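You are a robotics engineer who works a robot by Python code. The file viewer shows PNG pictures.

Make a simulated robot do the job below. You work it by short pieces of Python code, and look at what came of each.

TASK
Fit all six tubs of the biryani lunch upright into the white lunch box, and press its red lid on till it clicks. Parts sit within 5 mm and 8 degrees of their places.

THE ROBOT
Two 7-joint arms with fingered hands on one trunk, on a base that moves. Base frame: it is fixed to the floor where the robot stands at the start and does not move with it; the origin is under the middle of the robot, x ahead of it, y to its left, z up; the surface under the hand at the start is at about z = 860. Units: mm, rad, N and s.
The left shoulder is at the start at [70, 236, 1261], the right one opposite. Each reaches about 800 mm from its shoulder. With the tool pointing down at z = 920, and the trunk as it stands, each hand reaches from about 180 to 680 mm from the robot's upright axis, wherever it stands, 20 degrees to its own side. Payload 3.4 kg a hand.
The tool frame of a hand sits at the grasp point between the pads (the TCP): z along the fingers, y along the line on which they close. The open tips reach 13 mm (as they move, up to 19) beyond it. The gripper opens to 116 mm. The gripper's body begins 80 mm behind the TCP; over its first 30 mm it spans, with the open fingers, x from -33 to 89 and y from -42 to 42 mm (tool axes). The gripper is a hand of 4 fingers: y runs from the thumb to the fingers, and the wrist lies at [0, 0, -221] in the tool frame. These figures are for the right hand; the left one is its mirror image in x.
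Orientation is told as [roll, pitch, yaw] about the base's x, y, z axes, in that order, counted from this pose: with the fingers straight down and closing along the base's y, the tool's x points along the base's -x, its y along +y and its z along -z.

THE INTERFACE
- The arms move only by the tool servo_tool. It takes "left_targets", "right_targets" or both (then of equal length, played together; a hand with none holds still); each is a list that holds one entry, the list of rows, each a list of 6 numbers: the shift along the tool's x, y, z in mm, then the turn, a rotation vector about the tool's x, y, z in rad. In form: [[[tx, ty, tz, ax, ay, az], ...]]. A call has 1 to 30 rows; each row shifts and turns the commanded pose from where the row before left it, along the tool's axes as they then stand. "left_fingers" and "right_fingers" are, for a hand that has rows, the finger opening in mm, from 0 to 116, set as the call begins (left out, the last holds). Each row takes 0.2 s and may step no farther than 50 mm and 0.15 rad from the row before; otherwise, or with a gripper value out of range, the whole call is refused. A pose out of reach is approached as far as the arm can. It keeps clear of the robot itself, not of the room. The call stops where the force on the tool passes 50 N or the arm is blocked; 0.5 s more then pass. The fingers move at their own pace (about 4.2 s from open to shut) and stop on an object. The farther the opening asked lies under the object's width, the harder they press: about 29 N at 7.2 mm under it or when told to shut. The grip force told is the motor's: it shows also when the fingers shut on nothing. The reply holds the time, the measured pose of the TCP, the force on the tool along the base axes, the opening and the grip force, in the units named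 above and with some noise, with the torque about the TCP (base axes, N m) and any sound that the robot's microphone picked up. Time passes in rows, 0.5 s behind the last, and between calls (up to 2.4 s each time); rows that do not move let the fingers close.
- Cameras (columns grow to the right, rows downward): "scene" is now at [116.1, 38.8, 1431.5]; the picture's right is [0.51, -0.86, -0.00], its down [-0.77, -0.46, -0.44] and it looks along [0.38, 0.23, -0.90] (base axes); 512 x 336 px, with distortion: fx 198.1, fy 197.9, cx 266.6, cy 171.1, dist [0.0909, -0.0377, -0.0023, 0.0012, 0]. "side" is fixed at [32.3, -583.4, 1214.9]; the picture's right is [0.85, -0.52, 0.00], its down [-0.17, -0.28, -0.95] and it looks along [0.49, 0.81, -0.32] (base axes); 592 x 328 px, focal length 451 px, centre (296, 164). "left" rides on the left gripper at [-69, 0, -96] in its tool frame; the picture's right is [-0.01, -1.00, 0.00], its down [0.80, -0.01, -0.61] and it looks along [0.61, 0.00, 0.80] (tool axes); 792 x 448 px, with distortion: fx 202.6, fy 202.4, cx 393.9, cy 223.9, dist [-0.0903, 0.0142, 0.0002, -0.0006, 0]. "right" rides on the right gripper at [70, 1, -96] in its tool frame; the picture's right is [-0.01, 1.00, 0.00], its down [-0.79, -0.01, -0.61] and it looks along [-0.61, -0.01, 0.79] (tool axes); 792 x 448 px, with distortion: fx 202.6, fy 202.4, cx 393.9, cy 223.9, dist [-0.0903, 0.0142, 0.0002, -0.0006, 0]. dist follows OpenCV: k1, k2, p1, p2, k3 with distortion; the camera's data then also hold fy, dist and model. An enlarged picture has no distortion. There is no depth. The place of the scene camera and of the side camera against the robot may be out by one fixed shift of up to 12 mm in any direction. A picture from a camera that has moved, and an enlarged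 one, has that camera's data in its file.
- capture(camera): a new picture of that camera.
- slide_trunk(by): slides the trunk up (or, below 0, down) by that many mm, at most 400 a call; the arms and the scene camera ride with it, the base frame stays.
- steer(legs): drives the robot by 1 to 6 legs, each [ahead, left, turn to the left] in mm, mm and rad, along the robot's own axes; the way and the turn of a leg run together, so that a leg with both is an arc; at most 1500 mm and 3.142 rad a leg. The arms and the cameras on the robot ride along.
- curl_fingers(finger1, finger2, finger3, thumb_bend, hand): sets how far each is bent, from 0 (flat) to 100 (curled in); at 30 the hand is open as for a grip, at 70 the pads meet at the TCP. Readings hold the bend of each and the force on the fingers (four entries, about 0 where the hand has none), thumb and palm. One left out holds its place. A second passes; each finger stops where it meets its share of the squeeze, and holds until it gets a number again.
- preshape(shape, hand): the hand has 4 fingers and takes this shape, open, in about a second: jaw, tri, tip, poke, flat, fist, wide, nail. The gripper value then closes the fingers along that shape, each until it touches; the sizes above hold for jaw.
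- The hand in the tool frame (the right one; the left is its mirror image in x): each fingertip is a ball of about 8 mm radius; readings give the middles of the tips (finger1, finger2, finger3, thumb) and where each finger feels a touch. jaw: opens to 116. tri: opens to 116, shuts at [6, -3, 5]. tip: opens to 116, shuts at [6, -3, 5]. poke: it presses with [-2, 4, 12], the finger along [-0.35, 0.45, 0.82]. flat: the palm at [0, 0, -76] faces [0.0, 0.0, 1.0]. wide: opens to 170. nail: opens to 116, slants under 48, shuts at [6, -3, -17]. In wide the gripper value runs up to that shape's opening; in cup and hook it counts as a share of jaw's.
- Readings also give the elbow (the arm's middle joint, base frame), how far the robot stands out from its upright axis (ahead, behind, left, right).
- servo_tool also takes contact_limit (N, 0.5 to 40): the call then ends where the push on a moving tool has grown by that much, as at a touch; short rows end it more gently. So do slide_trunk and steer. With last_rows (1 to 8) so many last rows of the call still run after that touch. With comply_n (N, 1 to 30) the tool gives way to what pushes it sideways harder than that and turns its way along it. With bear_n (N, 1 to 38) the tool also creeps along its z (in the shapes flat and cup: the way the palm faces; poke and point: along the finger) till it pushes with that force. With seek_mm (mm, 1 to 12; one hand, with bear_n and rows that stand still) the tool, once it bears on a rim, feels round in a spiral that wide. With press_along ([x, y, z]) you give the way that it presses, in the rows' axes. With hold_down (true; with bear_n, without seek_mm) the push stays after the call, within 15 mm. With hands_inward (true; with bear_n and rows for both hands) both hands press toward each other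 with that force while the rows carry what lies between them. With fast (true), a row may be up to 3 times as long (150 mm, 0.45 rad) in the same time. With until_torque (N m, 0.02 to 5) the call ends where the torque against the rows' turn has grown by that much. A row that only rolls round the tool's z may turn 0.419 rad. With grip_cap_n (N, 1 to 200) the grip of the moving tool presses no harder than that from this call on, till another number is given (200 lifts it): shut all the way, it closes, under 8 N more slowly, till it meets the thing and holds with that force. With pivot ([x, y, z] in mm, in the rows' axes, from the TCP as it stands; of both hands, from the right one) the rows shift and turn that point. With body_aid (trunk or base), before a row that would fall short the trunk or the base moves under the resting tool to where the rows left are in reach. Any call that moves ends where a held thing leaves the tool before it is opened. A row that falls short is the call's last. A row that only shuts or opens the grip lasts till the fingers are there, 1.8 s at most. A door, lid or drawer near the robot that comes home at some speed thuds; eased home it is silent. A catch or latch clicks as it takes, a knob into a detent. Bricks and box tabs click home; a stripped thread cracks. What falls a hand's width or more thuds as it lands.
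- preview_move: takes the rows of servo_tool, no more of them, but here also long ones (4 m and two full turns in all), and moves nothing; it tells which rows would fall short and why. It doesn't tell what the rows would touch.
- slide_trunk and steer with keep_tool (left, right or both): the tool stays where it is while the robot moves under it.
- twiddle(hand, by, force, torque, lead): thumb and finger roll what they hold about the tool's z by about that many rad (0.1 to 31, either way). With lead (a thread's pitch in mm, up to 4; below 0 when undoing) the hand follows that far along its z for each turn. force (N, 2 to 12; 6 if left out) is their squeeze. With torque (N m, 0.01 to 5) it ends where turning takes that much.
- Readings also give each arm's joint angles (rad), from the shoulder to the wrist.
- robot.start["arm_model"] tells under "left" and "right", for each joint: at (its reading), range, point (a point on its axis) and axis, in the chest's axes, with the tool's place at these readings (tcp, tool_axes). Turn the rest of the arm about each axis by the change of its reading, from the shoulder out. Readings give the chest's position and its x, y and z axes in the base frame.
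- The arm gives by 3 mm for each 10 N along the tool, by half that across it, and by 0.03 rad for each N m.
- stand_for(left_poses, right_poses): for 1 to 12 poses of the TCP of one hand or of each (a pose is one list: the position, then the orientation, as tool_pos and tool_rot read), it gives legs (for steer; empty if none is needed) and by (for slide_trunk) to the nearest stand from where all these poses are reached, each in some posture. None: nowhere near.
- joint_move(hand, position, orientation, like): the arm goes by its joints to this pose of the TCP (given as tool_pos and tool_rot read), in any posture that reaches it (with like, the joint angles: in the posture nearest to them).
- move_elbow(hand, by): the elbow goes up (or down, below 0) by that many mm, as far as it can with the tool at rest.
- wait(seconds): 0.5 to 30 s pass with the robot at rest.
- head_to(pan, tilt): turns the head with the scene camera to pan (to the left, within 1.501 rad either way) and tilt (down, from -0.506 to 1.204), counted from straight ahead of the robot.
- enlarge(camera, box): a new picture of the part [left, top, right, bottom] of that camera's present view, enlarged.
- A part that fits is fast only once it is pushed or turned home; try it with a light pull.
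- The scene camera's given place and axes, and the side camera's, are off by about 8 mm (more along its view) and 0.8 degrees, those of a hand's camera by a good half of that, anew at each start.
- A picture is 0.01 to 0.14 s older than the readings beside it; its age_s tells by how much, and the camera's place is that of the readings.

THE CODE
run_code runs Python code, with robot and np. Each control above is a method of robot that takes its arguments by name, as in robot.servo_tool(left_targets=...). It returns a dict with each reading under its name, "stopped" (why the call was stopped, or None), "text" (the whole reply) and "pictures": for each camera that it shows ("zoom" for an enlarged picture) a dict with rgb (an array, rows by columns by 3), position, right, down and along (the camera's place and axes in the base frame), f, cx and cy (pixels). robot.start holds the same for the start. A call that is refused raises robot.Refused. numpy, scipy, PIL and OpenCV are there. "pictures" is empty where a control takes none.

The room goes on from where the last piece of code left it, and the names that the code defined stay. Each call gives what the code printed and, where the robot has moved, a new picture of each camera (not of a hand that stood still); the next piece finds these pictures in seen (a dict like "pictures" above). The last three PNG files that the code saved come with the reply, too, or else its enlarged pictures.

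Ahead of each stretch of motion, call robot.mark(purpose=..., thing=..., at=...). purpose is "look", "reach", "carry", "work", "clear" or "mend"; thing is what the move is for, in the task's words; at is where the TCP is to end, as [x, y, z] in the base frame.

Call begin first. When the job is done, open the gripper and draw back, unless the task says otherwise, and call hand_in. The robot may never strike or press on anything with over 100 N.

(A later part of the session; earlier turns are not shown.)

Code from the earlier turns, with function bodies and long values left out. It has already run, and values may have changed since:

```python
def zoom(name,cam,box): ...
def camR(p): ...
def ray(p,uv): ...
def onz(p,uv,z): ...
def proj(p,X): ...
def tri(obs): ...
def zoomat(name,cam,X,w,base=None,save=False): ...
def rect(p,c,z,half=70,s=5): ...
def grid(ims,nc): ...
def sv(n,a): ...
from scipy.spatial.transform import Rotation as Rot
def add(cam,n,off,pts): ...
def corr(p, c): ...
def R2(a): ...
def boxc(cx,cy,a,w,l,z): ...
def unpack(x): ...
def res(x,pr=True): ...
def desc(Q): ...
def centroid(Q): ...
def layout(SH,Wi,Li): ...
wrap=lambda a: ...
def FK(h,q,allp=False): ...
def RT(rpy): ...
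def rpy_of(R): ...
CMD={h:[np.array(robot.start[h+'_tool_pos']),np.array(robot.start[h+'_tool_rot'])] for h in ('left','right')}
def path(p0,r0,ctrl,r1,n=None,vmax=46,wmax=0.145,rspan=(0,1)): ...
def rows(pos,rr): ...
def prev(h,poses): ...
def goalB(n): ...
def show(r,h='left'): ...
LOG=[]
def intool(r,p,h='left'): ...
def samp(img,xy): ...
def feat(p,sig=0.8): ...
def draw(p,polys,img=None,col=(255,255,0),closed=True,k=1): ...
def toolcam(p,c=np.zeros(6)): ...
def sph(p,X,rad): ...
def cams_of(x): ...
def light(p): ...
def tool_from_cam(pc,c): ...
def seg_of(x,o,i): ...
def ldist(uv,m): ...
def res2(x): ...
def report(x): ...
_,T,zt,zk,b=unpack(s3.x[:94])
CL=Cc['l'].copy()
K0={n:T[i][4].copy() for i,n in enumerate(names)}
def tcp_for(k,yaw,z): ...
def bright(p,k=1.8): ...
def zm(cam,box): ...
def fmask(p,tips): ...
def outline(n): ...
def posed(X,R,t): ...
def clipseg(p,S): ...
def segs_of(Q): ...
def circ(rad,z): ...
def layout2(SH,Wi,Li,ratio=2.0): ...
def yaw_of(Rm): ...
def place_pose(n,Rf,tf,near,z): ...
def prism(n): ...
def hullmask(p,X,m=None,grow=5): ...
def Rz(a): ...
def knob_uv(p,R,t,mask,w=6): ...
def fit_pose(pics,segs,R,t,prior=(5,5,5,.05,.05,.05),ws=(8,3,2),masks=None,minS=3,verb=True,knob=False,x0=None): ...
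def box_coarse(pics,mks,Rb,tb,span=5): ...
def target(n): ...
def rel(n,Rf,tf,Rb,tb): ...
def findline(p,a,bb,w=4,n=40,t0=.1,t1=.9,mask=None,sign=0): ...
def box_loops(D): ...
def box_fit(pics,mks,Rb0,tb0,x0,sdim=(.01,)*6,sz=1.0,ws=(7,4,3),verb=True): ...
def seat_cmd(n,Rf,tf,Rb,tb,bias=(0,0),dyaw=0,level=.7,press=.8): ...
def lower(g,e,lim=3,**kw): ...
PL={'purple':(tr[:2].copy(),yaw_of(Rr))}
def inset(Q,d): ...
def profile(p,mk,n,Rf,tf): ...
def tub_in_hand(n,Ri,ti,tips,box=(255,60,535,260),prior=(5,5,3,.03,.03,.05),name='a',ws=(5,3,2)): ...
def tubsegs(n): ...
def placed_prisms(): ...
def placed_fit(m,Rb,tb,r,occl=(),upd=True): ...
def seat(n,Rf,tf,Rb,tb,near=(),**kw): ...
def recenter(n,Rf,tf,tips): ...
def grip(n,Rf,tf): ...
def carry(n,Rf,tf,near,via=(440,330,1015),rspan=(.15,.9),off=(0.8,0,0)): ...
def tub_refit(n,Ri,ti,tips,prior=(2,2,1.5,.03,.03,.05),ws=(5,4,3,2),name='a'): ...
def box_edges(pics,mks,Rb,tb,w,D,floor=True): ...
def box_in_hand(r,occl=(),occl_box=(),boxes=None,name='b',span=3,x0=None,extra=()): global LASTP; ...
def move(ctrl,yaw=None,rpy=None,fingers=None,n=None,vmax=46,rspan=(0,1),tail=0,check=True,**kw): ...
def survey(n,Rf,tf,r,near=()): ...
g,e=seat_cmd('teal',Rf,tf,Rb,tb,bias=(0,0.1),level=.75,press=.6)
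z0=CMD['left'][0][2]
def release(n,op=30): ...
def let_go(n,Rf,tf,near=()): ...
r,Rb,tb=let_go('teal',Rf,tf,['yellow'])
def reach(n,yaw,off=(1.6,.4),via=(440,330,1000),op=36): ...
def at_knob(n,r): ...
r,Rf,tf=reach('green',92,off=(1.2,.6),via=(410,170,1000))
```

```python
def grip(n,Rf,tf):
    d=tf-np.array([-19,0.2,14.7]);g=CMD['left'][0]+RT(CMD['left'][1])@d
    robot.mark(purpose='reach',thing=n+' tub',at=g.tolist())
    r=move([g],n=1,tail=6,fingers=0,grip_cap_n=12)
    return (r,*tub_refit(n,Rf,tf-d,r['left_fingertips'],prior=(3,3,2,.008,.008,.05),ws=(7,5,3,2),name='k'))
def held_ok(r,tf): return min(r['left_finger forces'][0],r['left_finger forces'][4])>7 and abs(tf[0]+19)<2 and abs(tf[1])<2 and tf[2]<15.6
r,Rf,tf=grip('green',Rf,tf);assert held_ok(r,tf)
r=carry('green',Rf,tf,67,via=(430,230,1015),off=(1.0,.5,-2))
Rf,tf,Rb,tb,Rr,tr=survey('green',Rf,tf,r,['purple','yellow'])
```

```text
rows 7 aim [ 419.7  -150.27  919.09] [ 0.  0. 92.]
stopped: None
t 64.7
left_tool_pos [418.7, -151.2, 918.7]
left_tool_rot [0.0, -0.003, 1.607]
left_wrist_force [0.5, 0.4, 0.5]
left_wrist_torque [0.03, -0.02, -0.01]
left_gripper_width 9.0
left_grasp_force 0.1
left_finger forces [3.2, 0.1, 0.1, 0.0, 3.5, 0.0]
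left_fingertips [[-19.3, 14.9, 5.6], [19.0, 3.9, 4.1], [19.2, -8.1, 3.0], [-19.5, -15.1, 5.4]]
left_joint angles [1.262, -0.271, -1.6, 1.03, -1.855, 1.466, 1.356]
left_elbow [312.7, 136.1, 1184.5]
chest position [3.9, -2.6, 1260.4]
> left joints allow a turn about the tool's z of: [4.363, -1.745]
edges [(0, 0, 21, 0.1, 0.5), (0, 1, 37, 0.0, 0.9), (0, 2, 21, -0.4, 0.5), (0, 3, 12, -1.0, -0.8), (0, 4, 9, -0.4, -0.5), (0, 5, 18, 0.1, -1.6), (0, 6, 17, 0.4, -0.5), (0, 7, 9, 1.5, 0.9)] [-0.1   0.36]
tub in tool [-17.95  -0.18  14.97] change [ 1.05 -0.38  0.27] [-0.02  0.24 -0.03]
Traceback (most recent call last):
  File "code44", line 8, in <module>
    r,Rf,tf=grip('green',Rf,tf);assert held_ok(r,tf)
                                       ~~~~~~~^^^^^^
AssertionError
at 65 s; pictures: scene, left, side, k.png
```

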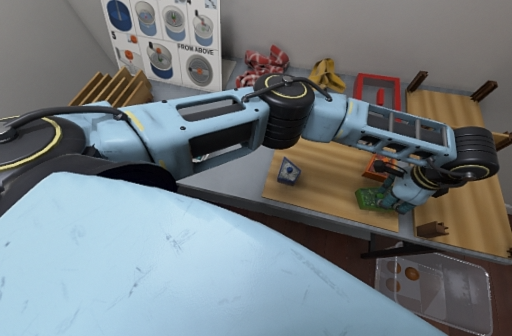

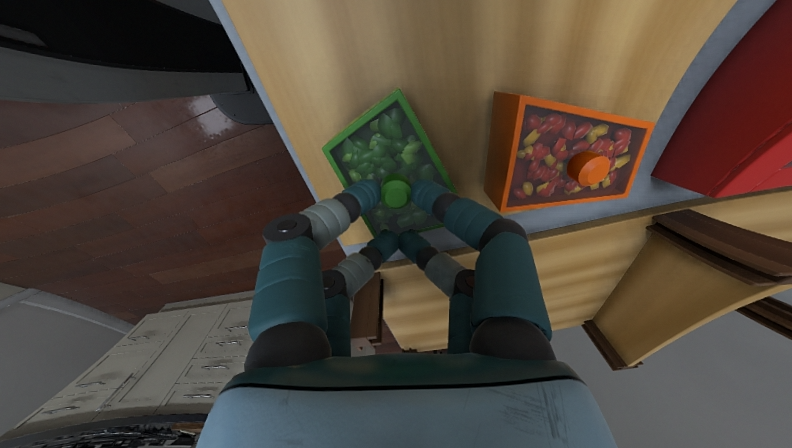

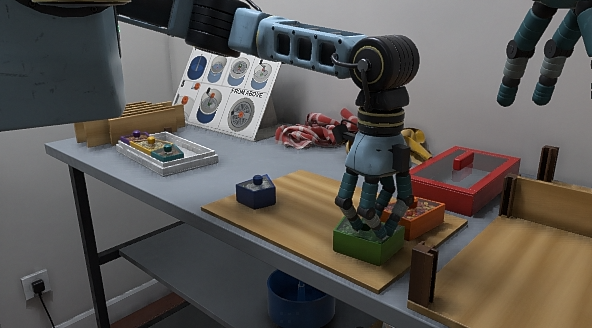

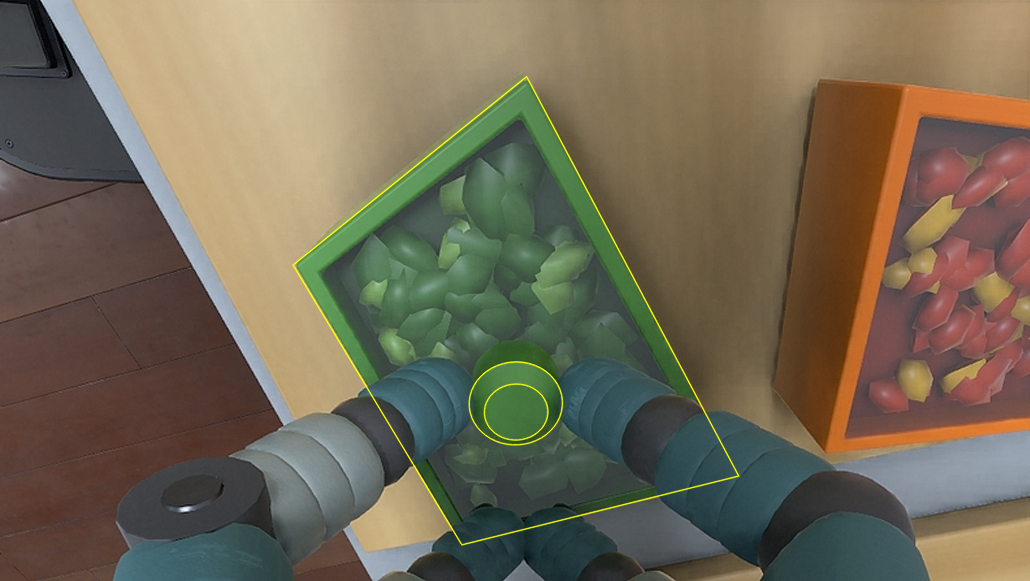

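```python
r=robot.wait(seconds=0.5);show(r)
Rf,tf=tub_refit('green',Rf,tf,r['left_fingertips'],prior=(3,3,2,.008,.008,.05),ws=(7,5,3,2),name='k');assert held_ok(r,tf)
r=carry('green',Rf,tf,67,via=(430,230,1015),off=(1.0,.5,-2))
Rf,tf,Rb,tb,Rr,tr=survey('green',Rf,tf,r,['purple','yellow'])
```

```text
stopped: None
t 65.2
left_tool_pos [418.7, -151.2, 918.7]
left_tool_rot [0.002, -0.003, 1.607]
left_wrist_force [0.1, -0.9, 0.0]
left_wrist_torque [-0.01, -0.01, -0.01]
left_gripper_width 8.0
left_grasp_force 12.2
left_finger forces [9.4, 0.0, 0.0, 0.0, 9.3, 0.0]
left_fingertips [[-19.0, 14.7, 4.7], [18.8, 4.1, 4.5], [19.1, -7.3, 4.0], [-19.2, -13.7, 4.4]]
left_joint angles [1.262, -0.272, -1.6, 1.03, -1.855, 1.466, 1.356]
left_elbow [312.7, 136.1, 1184.5]
chest position [3.9, -2.6, 1260.4]
edges [(0, 0, 21, 0.2, 0.5), (0, 1, 36, 0.2, 0.8), (0, 2, 20, -0.6, 0.5), (0, 3, 12, -1.0, -0.7), (0, 4, 9, -0.3, -0.5), (0, 5, 18, -0.1, -1.4), (0, 6, 17, 0.5, -0.5), (0, 7, 9, 1.5, 1.0)] [-0.21  0.19]
tub in tool [-17.93  -0.2   15.1 ] change [ 0.02 -0.02  0.12] [-0.15  0.07  0.  ]
rows 29 aim [313.22 558.98 956.5 ] [ 0.    0.   67.39]
stopped: None
t 72.1
left_tool_pos [312.4, 557.7, 956.1]
left_tool_rot [0.001, 0.0, 1.177]
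left_wrist_force [0.5, -0.1, -1.6]
left_wrist_torque [-0.01, -0.03, 0.02]
left_gripper_width 8.0
left_grasp_force 12.1
left_finger forces [10.9, 0.0, 0.1, 0.0, 10.8, 0.0]
left_fingertips [[-19.0, 14.7, 4.7], [19.0, 4.9, 4.4], [19.1, -7.3, 4.0], [-19.2, -13.7, 4.4]]
left_joint angles [1.222, 1.845, -1.557, 1.772, -1.541, 1.236, -0.471]
left_elbow [26.4, 506.2, 1277.7]
chest position [2.1, 0.2, 1261.7]
> left joints allow a turn about the tool's z of: [2.443, -3.491]
edges [(0, 0, 46, 0.3, 0.5), (0, 1, 18, 0.6, -0.0), (0, 2, 31, 0.3, 0.2), (0, 3, 41, -0.2, -0.3), (0, 4, 21, -0.5, -0.7), (0, 5, 16, 0.1, -0.3), (0, 6, 21, -0.2, -0.3), (0, 7, 12, -0.2, 1.5)] [0.04 0.09]
tub in tool [-18.07  -0.23  14.93] change [-0.14 -0.03 -0.17] [ 0.18 -0.32  0.17]
coarse (0, 0)
edges mm [(0, 12, 41, 0.01, -0.05), (0, 15, 31, -0.0, -0.0), (2, 12, 40, 0.01, 0.01), (2, 15, 30, -0.0, -0.0), (3, 12, 56, 0.01, 0.01)]
box x [-0.87 -0.49 -0.  ] [ 0.   -0.    0.02] [125.1 238.7   4.   24.    9.   10. ]
box world [303.59 495.12 889.6 ] [ 0.   -0.   10.73]
green in box: top err [-1.27 -0.9 ] bottom err [-1.32 -1.  ] yaw err -0.1 top over rim 51.73
tilt [-0.17  0.09  0.  ]
edges [(0, 1, 27, 0.2, -0.2), (0, 2, 25, 0.2, 0.3), (0, 6, 16, -0.1, -0.5)] 
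purple in box: top err [-0.22  0.05] bottom err [-0.22  0.06] yaw err 0.3 top over rim 11.4
edges [(0, 0, 29, 0.9, 0.8), (0, 3, 87, 0.7, 0.9), (0, 4, 27, -0.8, -0.9), (0, 7, 31, -0.8, -0.8)] 
yellow in box: top err [-0.3  -0.33] bottom err [-0.29 -0.32] yaw err 0.28 top over rim 11.39
at 72 s; pictures: scene, left, side, a.png, b.png, c.png
```

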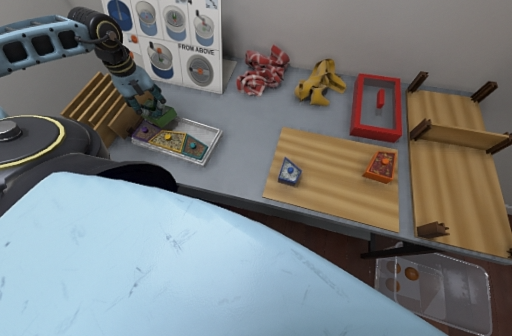

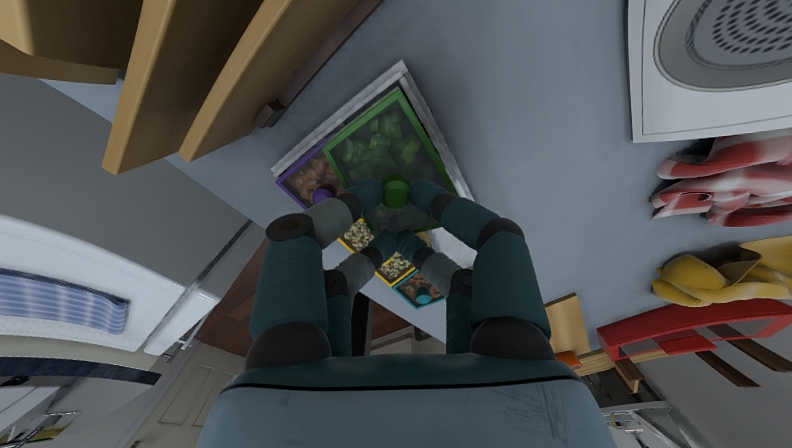

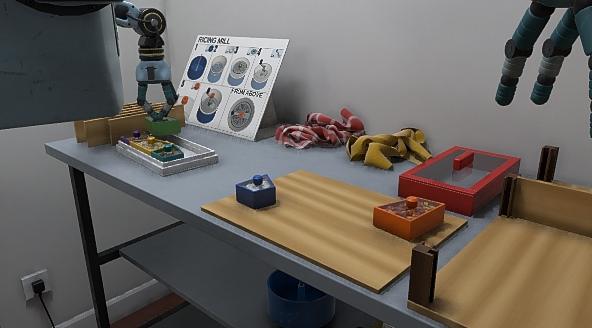

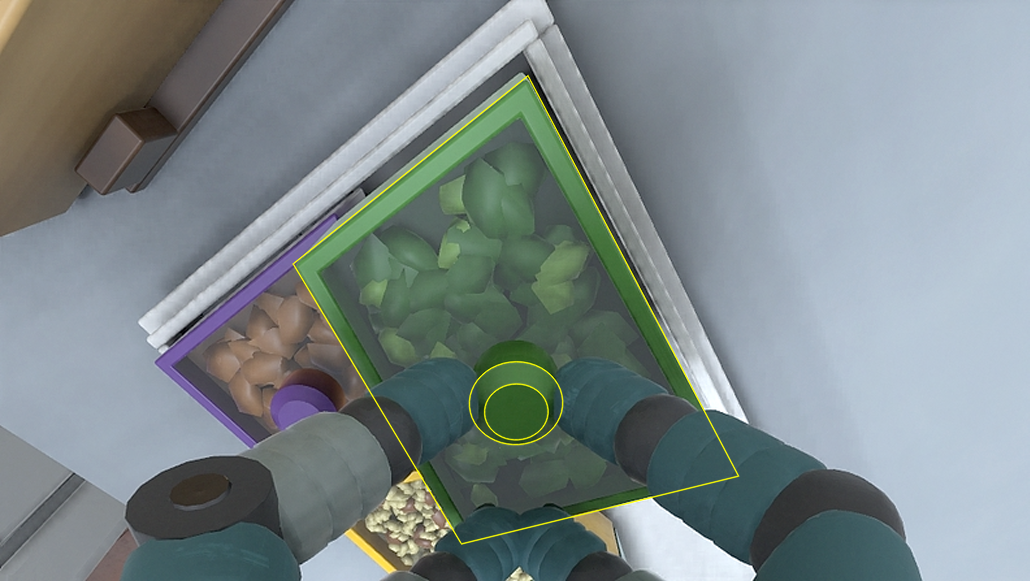

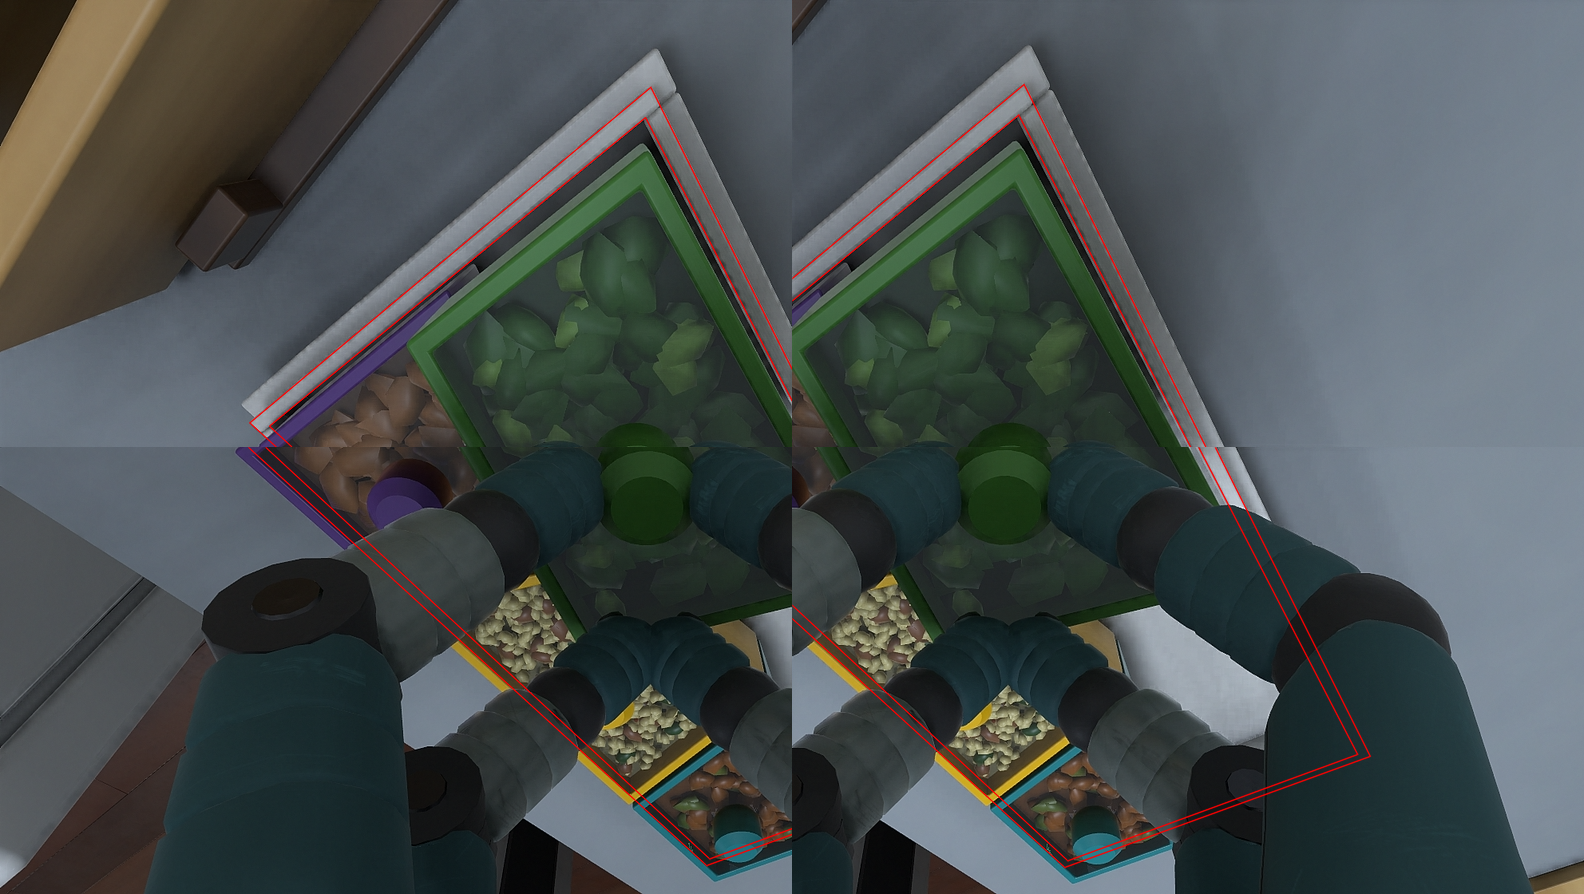

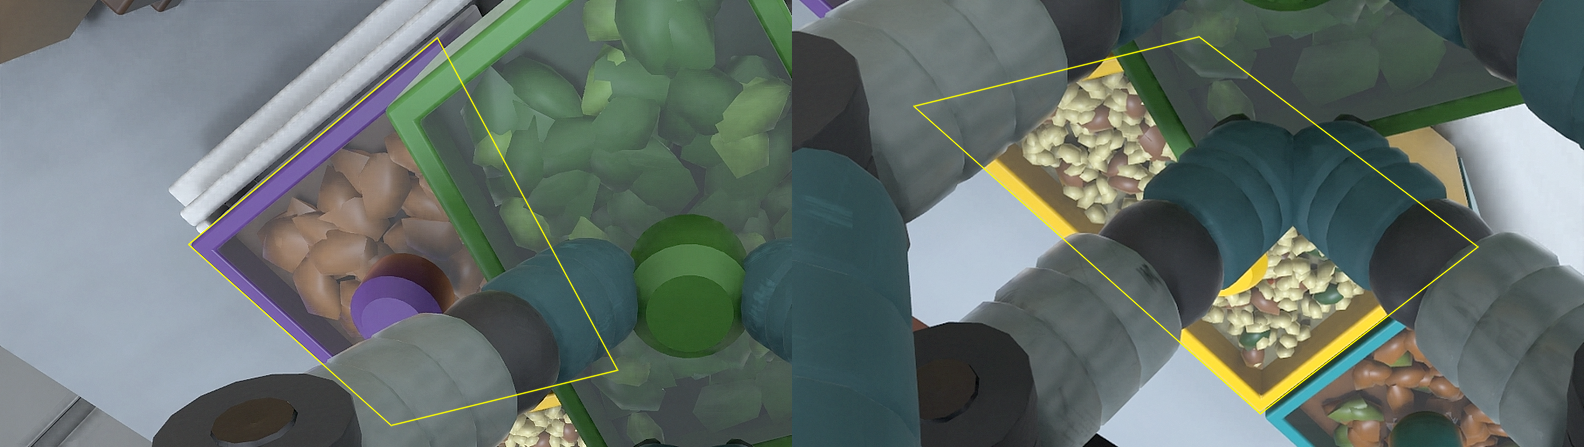

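```python
def lower(g,e,lim=3.5,**kw):
    z0=CMD['left'][0][2]
    return move([[g[0],g[1],z0-1.5],[g[0],g[1],z0-6],g],rpy=e,n=12,rspan=(0,.25),contact_limit=lim,**kw)
r,Rf,tf,Rb,tb,Rr,tr=seat('green',Rf,tf,Rb,tb,['purple'],bias=(.15,.15),level=0,press=.6)
```

```text
[  1.25   1.36 -41.33] [ 0.    0.   67.49]
rows 12 aim [314.48 560.34 915.17] [ 0.    0.   67.49]
stopped: None
t 74.9
left_tool_pos [314.0, 559.0, 915.2]
left_tool_rot [0.001, 0.0, 1.177]
left_wrist_force [0.1, 0.2, 1.1]
left_wrist_torque [0.01, -0.01, 0.04]
left_gripper_width 8.0
left_grasp_force 11.7
left_finger forces [11.1, 0.0, 0.0, 0.0, 11.1, 0.0]
left_fingertips [[-19.0, 14.7, 4.7], [18.8, 3.9, 5.6], [19.1, -7.3, 4.0], [-19.2, -13.7, 4.4]]
left_joint angles [1.166, 1.782, -1.625, 1.71, -1.546, 1.115, -0.475]
left_elbow [44.9, 505.2, 1271.4]
chest position [2.1, 0.0, 1261.8]
> left joints allow a turn about the tool's z of: [2.443, -3.491]
edges [(0, 0, 87, 0.5, 0.5), (0, 1, 46, 0.2, 0.3), (0, 2, 21, 0.3, -0.0), (0, 3, 32, 0.2, -0.5), (0, 4, 21, -0.5, -0.6), (0, 5, 16, -0.1, -0.2), (0, 6, 20, -0.2, -0.3), (0, 7, 12, -0.5, 1.7)] [-0.08 -0.11]
tub in tool [-18.04  -0.24  14.81] change [ 0.03 -0.01 -0.12] [ 0.02 -0.07 -0.1 ]
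coarse (0, 0)
edges mm [(0, 7, 38, -0.06, 0.01), (0, 12, 46, 0.01, 0.02), (0, 15, 30, 0.0, -0.05), (1, 7, 51, 0.0, 0.0), (2, 7, 37, 0.0, 0.06), (2, 12, 42, 0.01, -0.05), (2, 15, 31, 0.0, 0.0)]
box x [ 0.12  0.25 -0.09] [ 0.   -0.    0.04] [125.1 238.7   4.   24.    9.   10. ]
box world [302.52 494.49 889.69] [ 0.   -0.   10.71]
green in box: top err [0.75 0.36] bottom err [0.73 0.29] yaw err -0.02 top over rim 11.16
tilt [-0.12  0.02 -0.  ]
edges [(0, 0, 48, 1.7, 1.5), (0, 2, 24, 0.2, 0.2), (0, 3, 17, -0.1, -0.4), (0, 4, 28, -1.3, -1.3), (0, 6, 12, -0.1, -0.3), (0, 7, 12, 0.2, 0.3)] 
purple in box: top err [-0.01  0.08] bottom err [-0.01  0.08] yaw err 0.29 top over rim 11.38
at 75 s; pictures: scene, left, side, a.png, b.png, c.png
```

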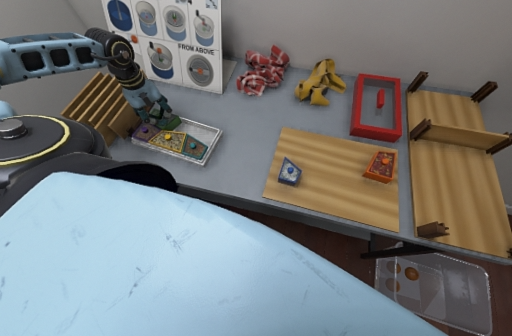

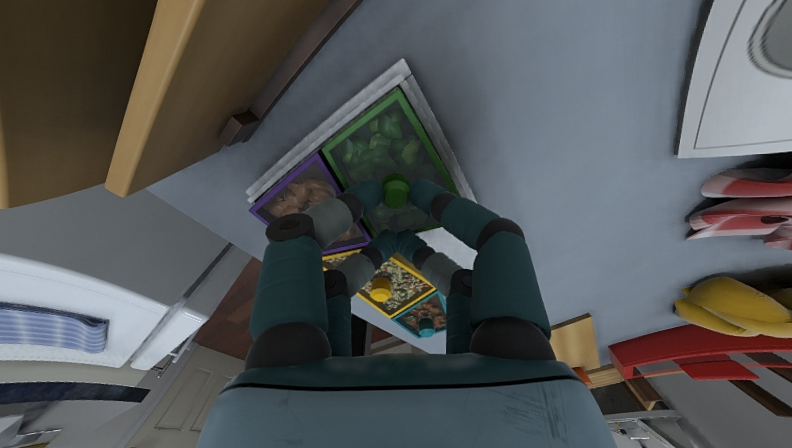

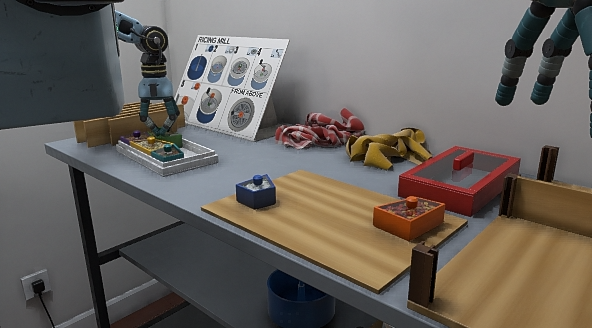

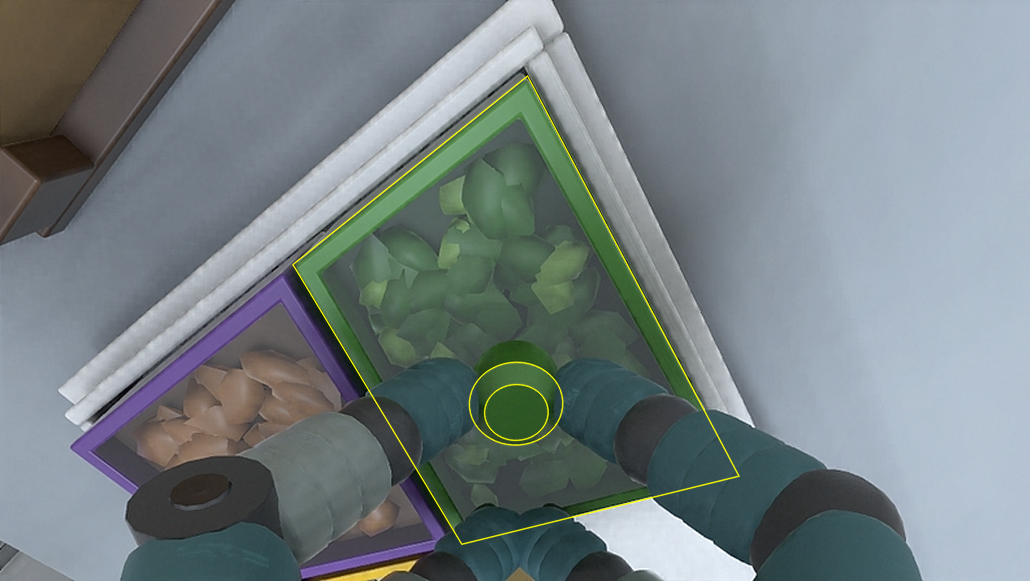

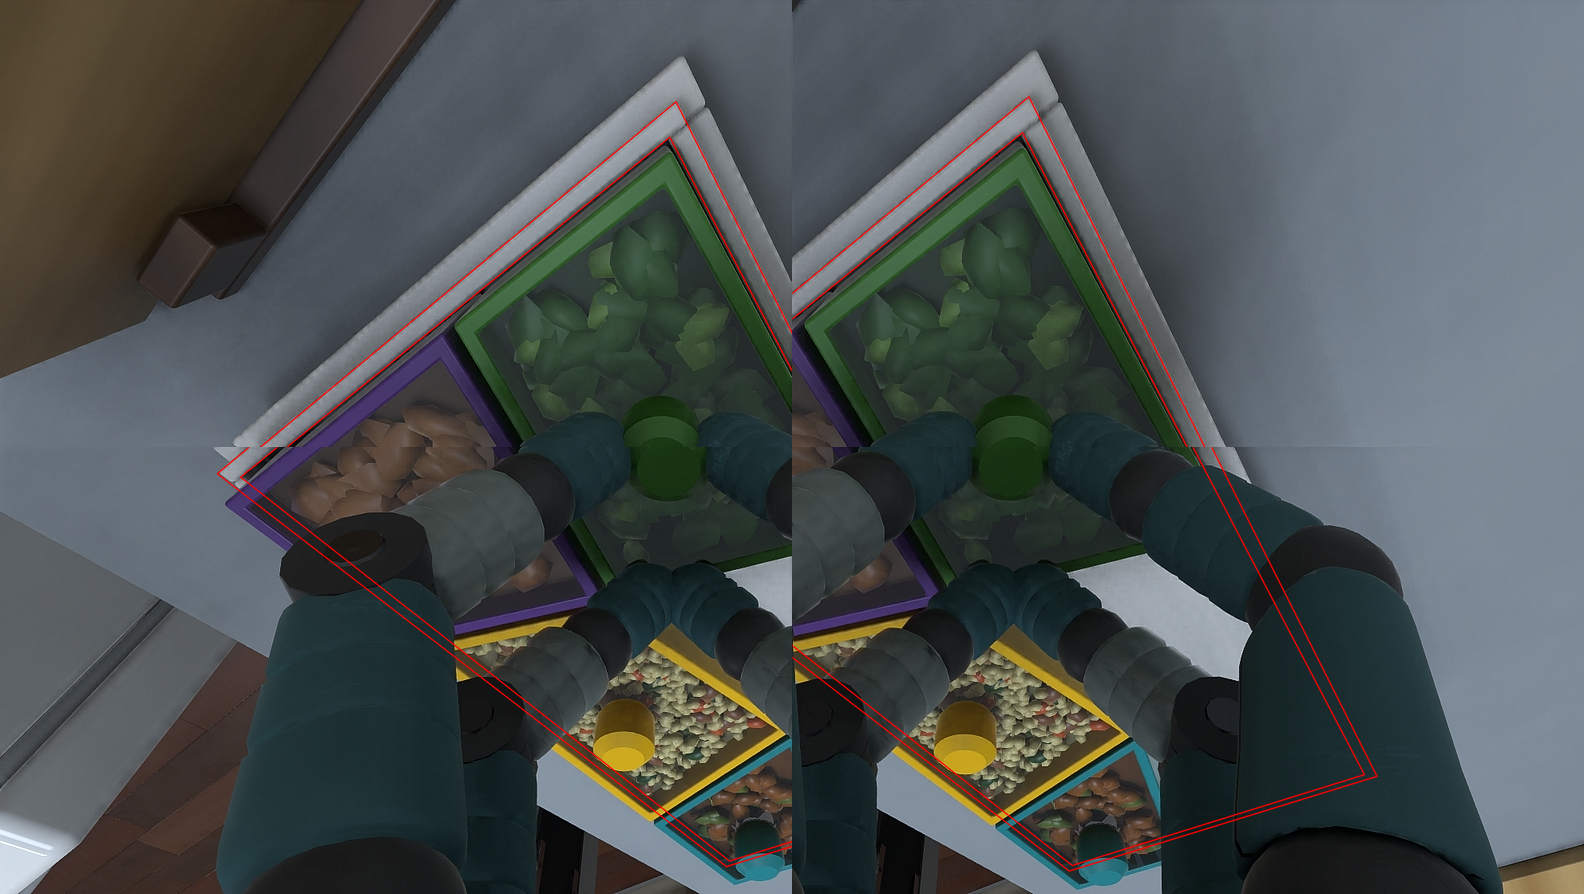

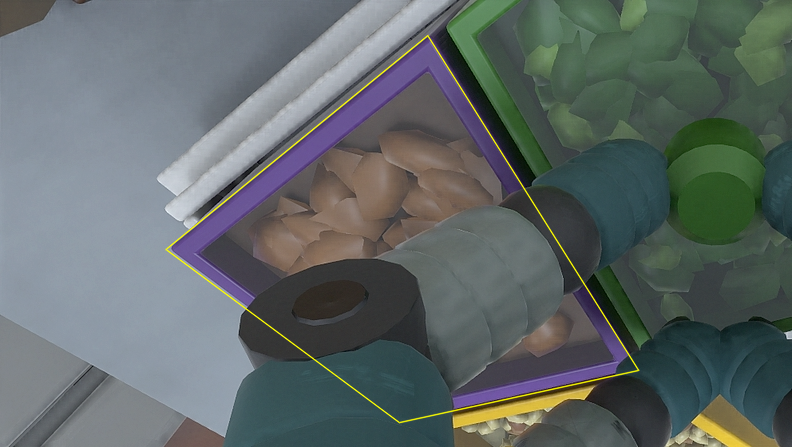

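```python
r,Rb,tb=let_go('green',Rf,tf)
r,Rf,tf=reach('blue',8,off=(1.5,.6),via=(385,330,1000))
```

```text
released 76.8 30.3 [0.0, 0.0, 0.1, 0.0, 0.1, 0.0] [[-19.2, 23.0, 4.8], [18.7, 23.2, 5.1], [19.4, -23.5, 4.5], [-19.4, -22.9, 4.3]]
edges [(0, 0, 33, 0.5, 0.6), (0, 1, 44, 0.5, 0.1), (0, 2, 21, 0.2, -0.0), (0, 3, 45, 0.1, -0.3), (0, 4, 24, -0.5, -1.6), (0, 5, 14, -0.1, -0.2), (0, 6, 20, -0.3, -0.3), (0, 7, 13, -0.6, 1.5)] [-0.04 -0.12]
tub in tool [-18.21   0.03  14.97] change [-0.17  0.28 -1.13] [-0.05  0.15  0.04]
coarse (0, 0)
edges mm [(0, 7, 37, -0.07, 0.06), (0, 12, 45, 0.01, 0.02), (0, 15, 29, -0.01, -0.05), (1, 7, 48, 0.04, -0.01), (2, 7, 39, -0.0, 0.06), (2, 12, 43, 0.01, -0.05), (2, 15, 31, -0.0, -0.05), (3, 1, 28, -0.06, -0.06), (3, 5, 42, 0.11, -0.0)]
box x [-0.7   0.25 -0.5 ] [-0.   -0.    0.07] [125.1 238.7   4.   24.    9.   10. ]
box world [302.84 495.24 890.1 ] [ 0.   -0.   10.68]
green in box: top err [0.66 0.42] bottom err [0.56 0.29] yaw err -0.04 top over rim 11.42
tilt [-0.21  0.16 -0.  ]
rows 20 aim [347.74 106.9  922.5 ] [0. 0. 8.]
stopped: None
t 81.5
left_tool_pos [344.5, 106.1, 922.0]
left_tool_rot [0.003, -0.001, 0.135]
left_wrist_force [-0.6, -0.3, 0.3]
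left_wrist_torque [-0.02, -0.02, -0.03]
left_gripper_width 35.7
left_grasp_force 0.1
left_finger forces [0.0, 0.0, 0.0, 0.1, 0.0, 0.0]
left_fingertips [[-18.7, 25.3, 4.8], [19.8, 26.5, 4.8], [19.0, -25.5, 4.3], [-19.3, -25.9, 4.0]]
left_joint angles [1.199, 0.75, -1.599, 2.161, -1.958, 1.492, -0.005]
left_elbow [272.9, 401.6, 1179.8]
chest position [3.3, -1.6, 1258.5]
> left joints allow a turn about the tool's z of: [2.967, -3.316]
edges [(0, 0, 14, 0.9, -1.7), (0, 1, 25, 0.4, 0.1), (0, 2, 57, 0.4, 0.9), (0, 3, 38, -0.2, 0.2), (0, 4, 19, -0.4, -0.2), (0, 5, 23, 0.2, 0.1), (0, 6, 14, -1.6, -1.1), (0, 7, 22, -0.4, 0.7)] [-0.   -0.39]
tool by camera [343.56 106.22 922.8 ] [ 0.02 -0.17  7.84] 
tub in tool [-19.99   0.15  18.29] world [363.39 109.11 904.56] [0.02 0.04 0.27] change [1.17 0.26 0.06] [-0.02  0.04 -0.27]
edges [(0, 0, 13, 1.0, -1.5), (0, 1, 24, 0.1, -0.1), (0, 2, 55, -0.1, 0.6), (0, 3, 37, -0.4, 0.1), (0, 4, 19, -0.2, 0.5), (0, 5, 22, -0.2, -0.1), (0, 7, 21, -0.4, 0.3)] 
knob offset [-0.41 -0.07]
in tool [-19.61   0.13  18.52]
at 81 s; pictures: scene, left, side, b.png, a.png, k.png
```

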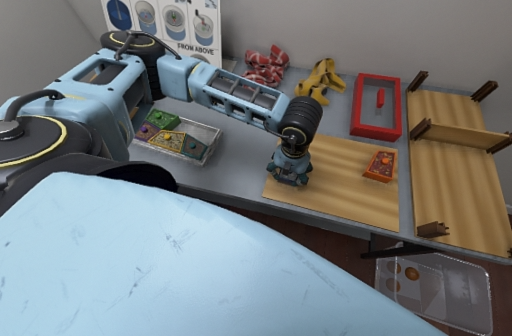

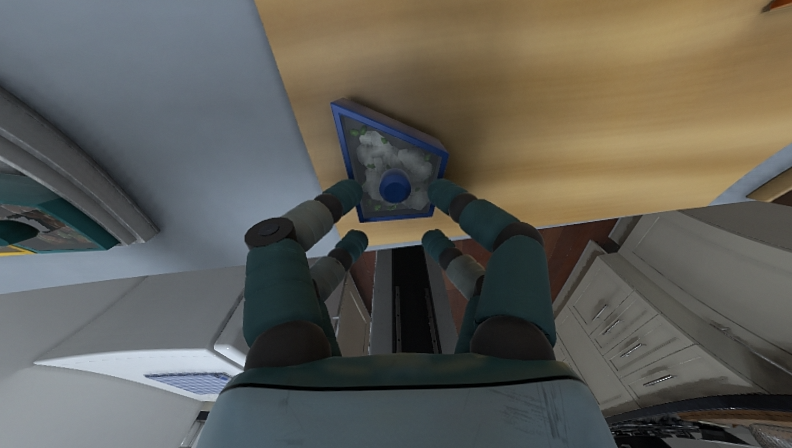

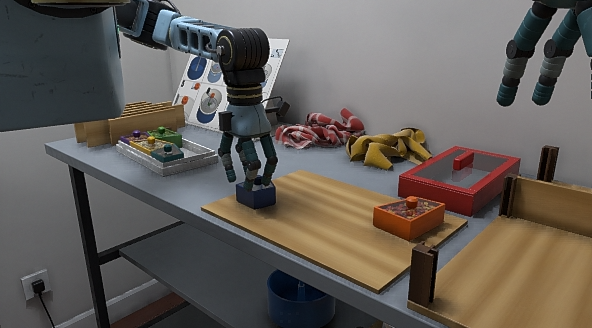

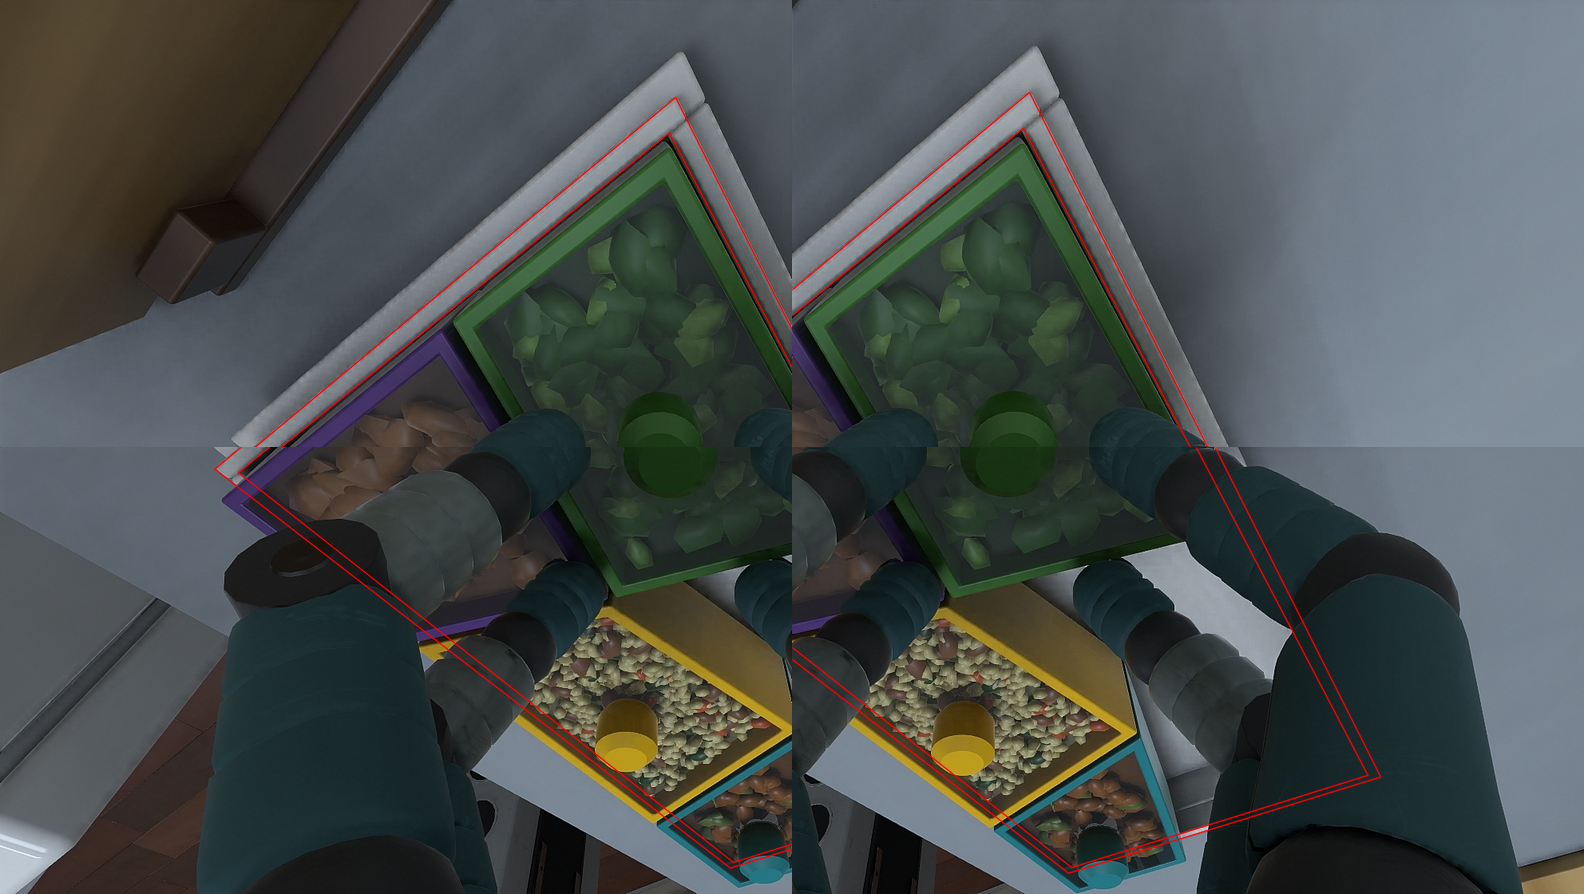

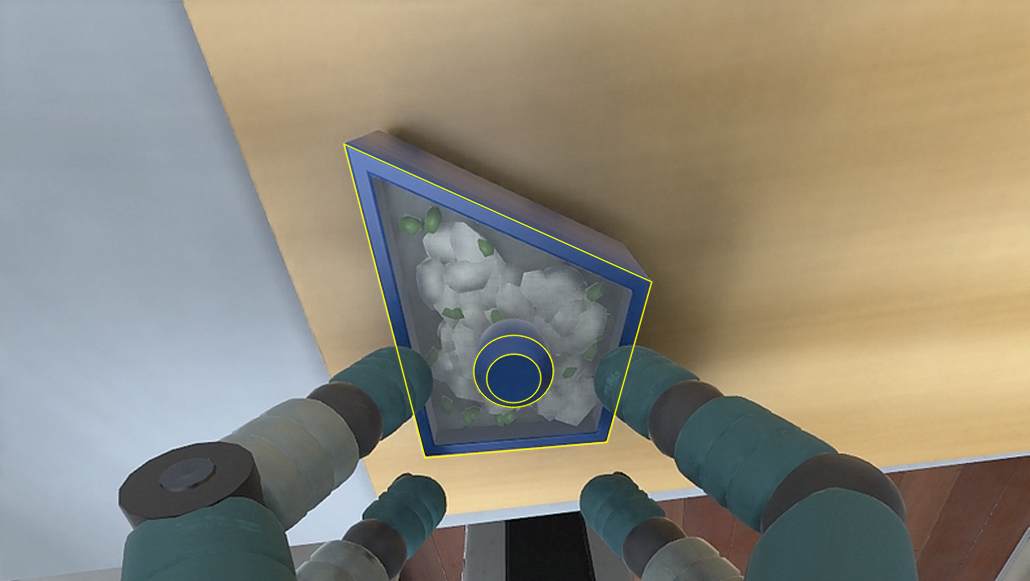

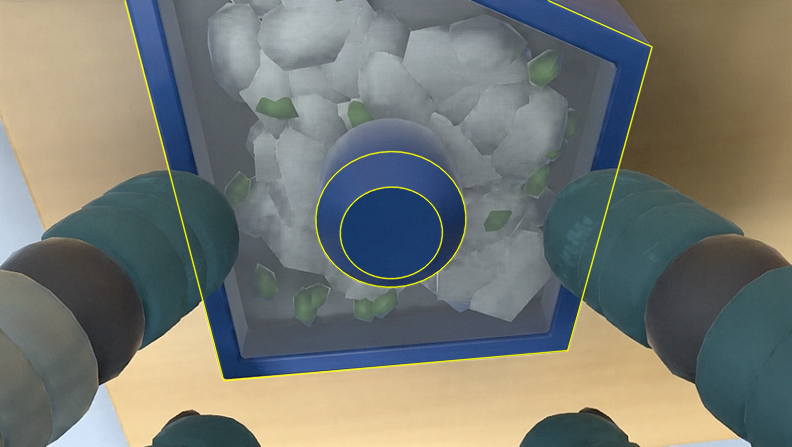

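```python
def grip(n,Rf,tf):
    d=tf-np.array([-19,0.2,14.7]);g=CMD['left'][0]+RT(CMD['left'][1])@d
    robot.mark(purpose='reach',thing=n+' tub',at=g.tolist())
    r=move([g],n=1,tail=8,fingers=0,grip_cap_n=12)
    return (r,*tub_refit(n,Rf,tf-d,r['left_fingertips'],prior=(3,3,2,.008,.008,.05),ws=(7,5,3,2),name='k'))
r,Rf,tf=grip('blue',Rf,tf);assert held_ok(r,tf)
b[:3]=(302.9,494.8,np.radians(10.7))
r=carry('blue',Rf,tf,108,via=(385,300,1012),off=(1.2,1.3,-1.5))
Rf,tf,Rb,tb,Rr,tr=survey('blue',Rf,tf,r,['green','yellow'])
```

```text
rows 9 aim [348.36 106.92 918.68] [0. 0. 8.]
stopped: None
t 83.3
left_tool_pos [346.2, 105.7, 918.3]
left_tool_rot [0.003, -0.001, 0.135]
left_wrist_force [0.0, 0.3, 0.4]
left_wrist_torque [-0.03, 0.0, -0.01]
left_gripper_width 10.5
left_grasp_force 12.1
left_finger forces [9.8, 0.0, 0.0, 0.0, 9.8, 0.1]
left_fingertips [[-19.1, 12.3, 4.5], [18.5, 3.7, 3.6], [18.1, -7.3, 4.0], [-18.7, -14.8, 4.1]]
left_joint angles [1.192, 0.749, -1.606, 2.154, -1.967, 1.485, -0.009]
left_elbow [278.2, 400.2, 1181.4]
chest position [3.3, -1.5, 1258.5]
> left joints allow a turn about the tool's z of: [2.967, -3.316]
edges [(0, 0, 12, 1.2, -1.7), (0, 1, 20, -0.0, 0.2), (0, 2, 79, 0.2, 0.8), (0, 3, 37, -0.0, 0.0), (0, 4, 21, -0.5, 0.5), (0, 5, 25, -0.3, -0.3), (0, 6, 20, -0.8, -0.3), (0, 7, 21, -0.3, 0.5)] [0.49 0.06]
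tub in tool [-19.    -0.9   13.86] change [-0.   -1.1  -0.84] [0.62 0.06 1.08]
rows 21 aim [340.13 486.5  957.  ] [  0.     0.   108.58]
stopped: None
t 88.0
left_tool_pos [338.3, 487.4, 957.1]
left_tool_rot [-0.004, 0.001, 1.89]
left_wrist_force [-0.1, -1.5, -0.5]
left_wrist_torque [-0.01, -0.02, 0.02]
left_gripper_width 10.2
left_grasp_force 11.9
left_finger forces [10.4, 0.0, 0.0, 0.1, 10.4, 0.0]
left_fingertips [[-19.1, 12.3, 4.5], [18.5, 3.7, 3.6], [18.4, -5.8, 4.1], [-18.7, -14.8, 4.1]]
left_joint angles [1.168, 1.77, -1.478, 1.941, -1.607, 1.257, 0.499]
left_elbow [47.6, 509.2, 1273.9]
chest position [2.4, 0.7, 1260.0]
> left joints allow a turn about the tool's z of: [3.491, -2.443]
edges [(0, 0, 11, 0.7, -1.7), (0, 1, 29, -0.1, 0.2), (0, 2, 95, 0.3, 0.7), (0, 3, 51, -0.3, 0.2), (0, 4, 20, -0.5, 0.8), (0, 5, 18, -0.0, -0.0), (0, 6, 19, -1.0, -0.3), (0, 7, 36, -0.0, -0.0)] [-0. -0.]
tub in tool [-18.97  -0.85  13.74] change [ 0.03  0.05 -0.12] [0.73 0.42 0.32]
coarse (0, 0)
edges mm [(1, 9, 15, -0.0, -0.0), (1, 12, 34, -0.01, 0.07), (2, 12, 35, 0.04, 0.06), (3, 4, 18, -0.32, -0.08), (3, 9, 14, 0.07, -0.07), (3, 12, 33, 0.05, 0.06)]
box x [-0.1   0.33  0.22] [-0.02 -0.    0.06] [125.1 238.7   4.   24.    9.   10. ]
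box world [302.56 494.79 889.38] [ 0.    0.02 10.64]
blue in box: top err [-0.64  1.74] bottom err [0.37 1.37] yaw err -0.54 top over rim 54.22
tilt [-0.61 -1.66 -0.  ]
edges [(0, 0, 23, -1.2, -0.9), (0, 1, 28, -1.2, -1.8), (0, 3, 48, -0.0, -0.3), (0, 4, 14, 0.6, 0.6), (0, 7, 22, -1.3, -1.8)] 
green in box: top err [0.37 0.56] bottom err [0.38 0.55] yaw err -0.07 top over rim 11.66
edges [(0, 0, 24, -0.2, -0.2), (0, 1, 42, -1.2, -0.8), (0, 5, 31, 0.3, 0.7), (0, 7, 48, -0.6, -0.6)] 
yellow in box: top err [-0.56  0.24] bottom err [-0.57  0.22] yaw err 0.36 top over rim 11.49
at 88 s; pictures: scene, left, side, a.png, b.png, c.png
```

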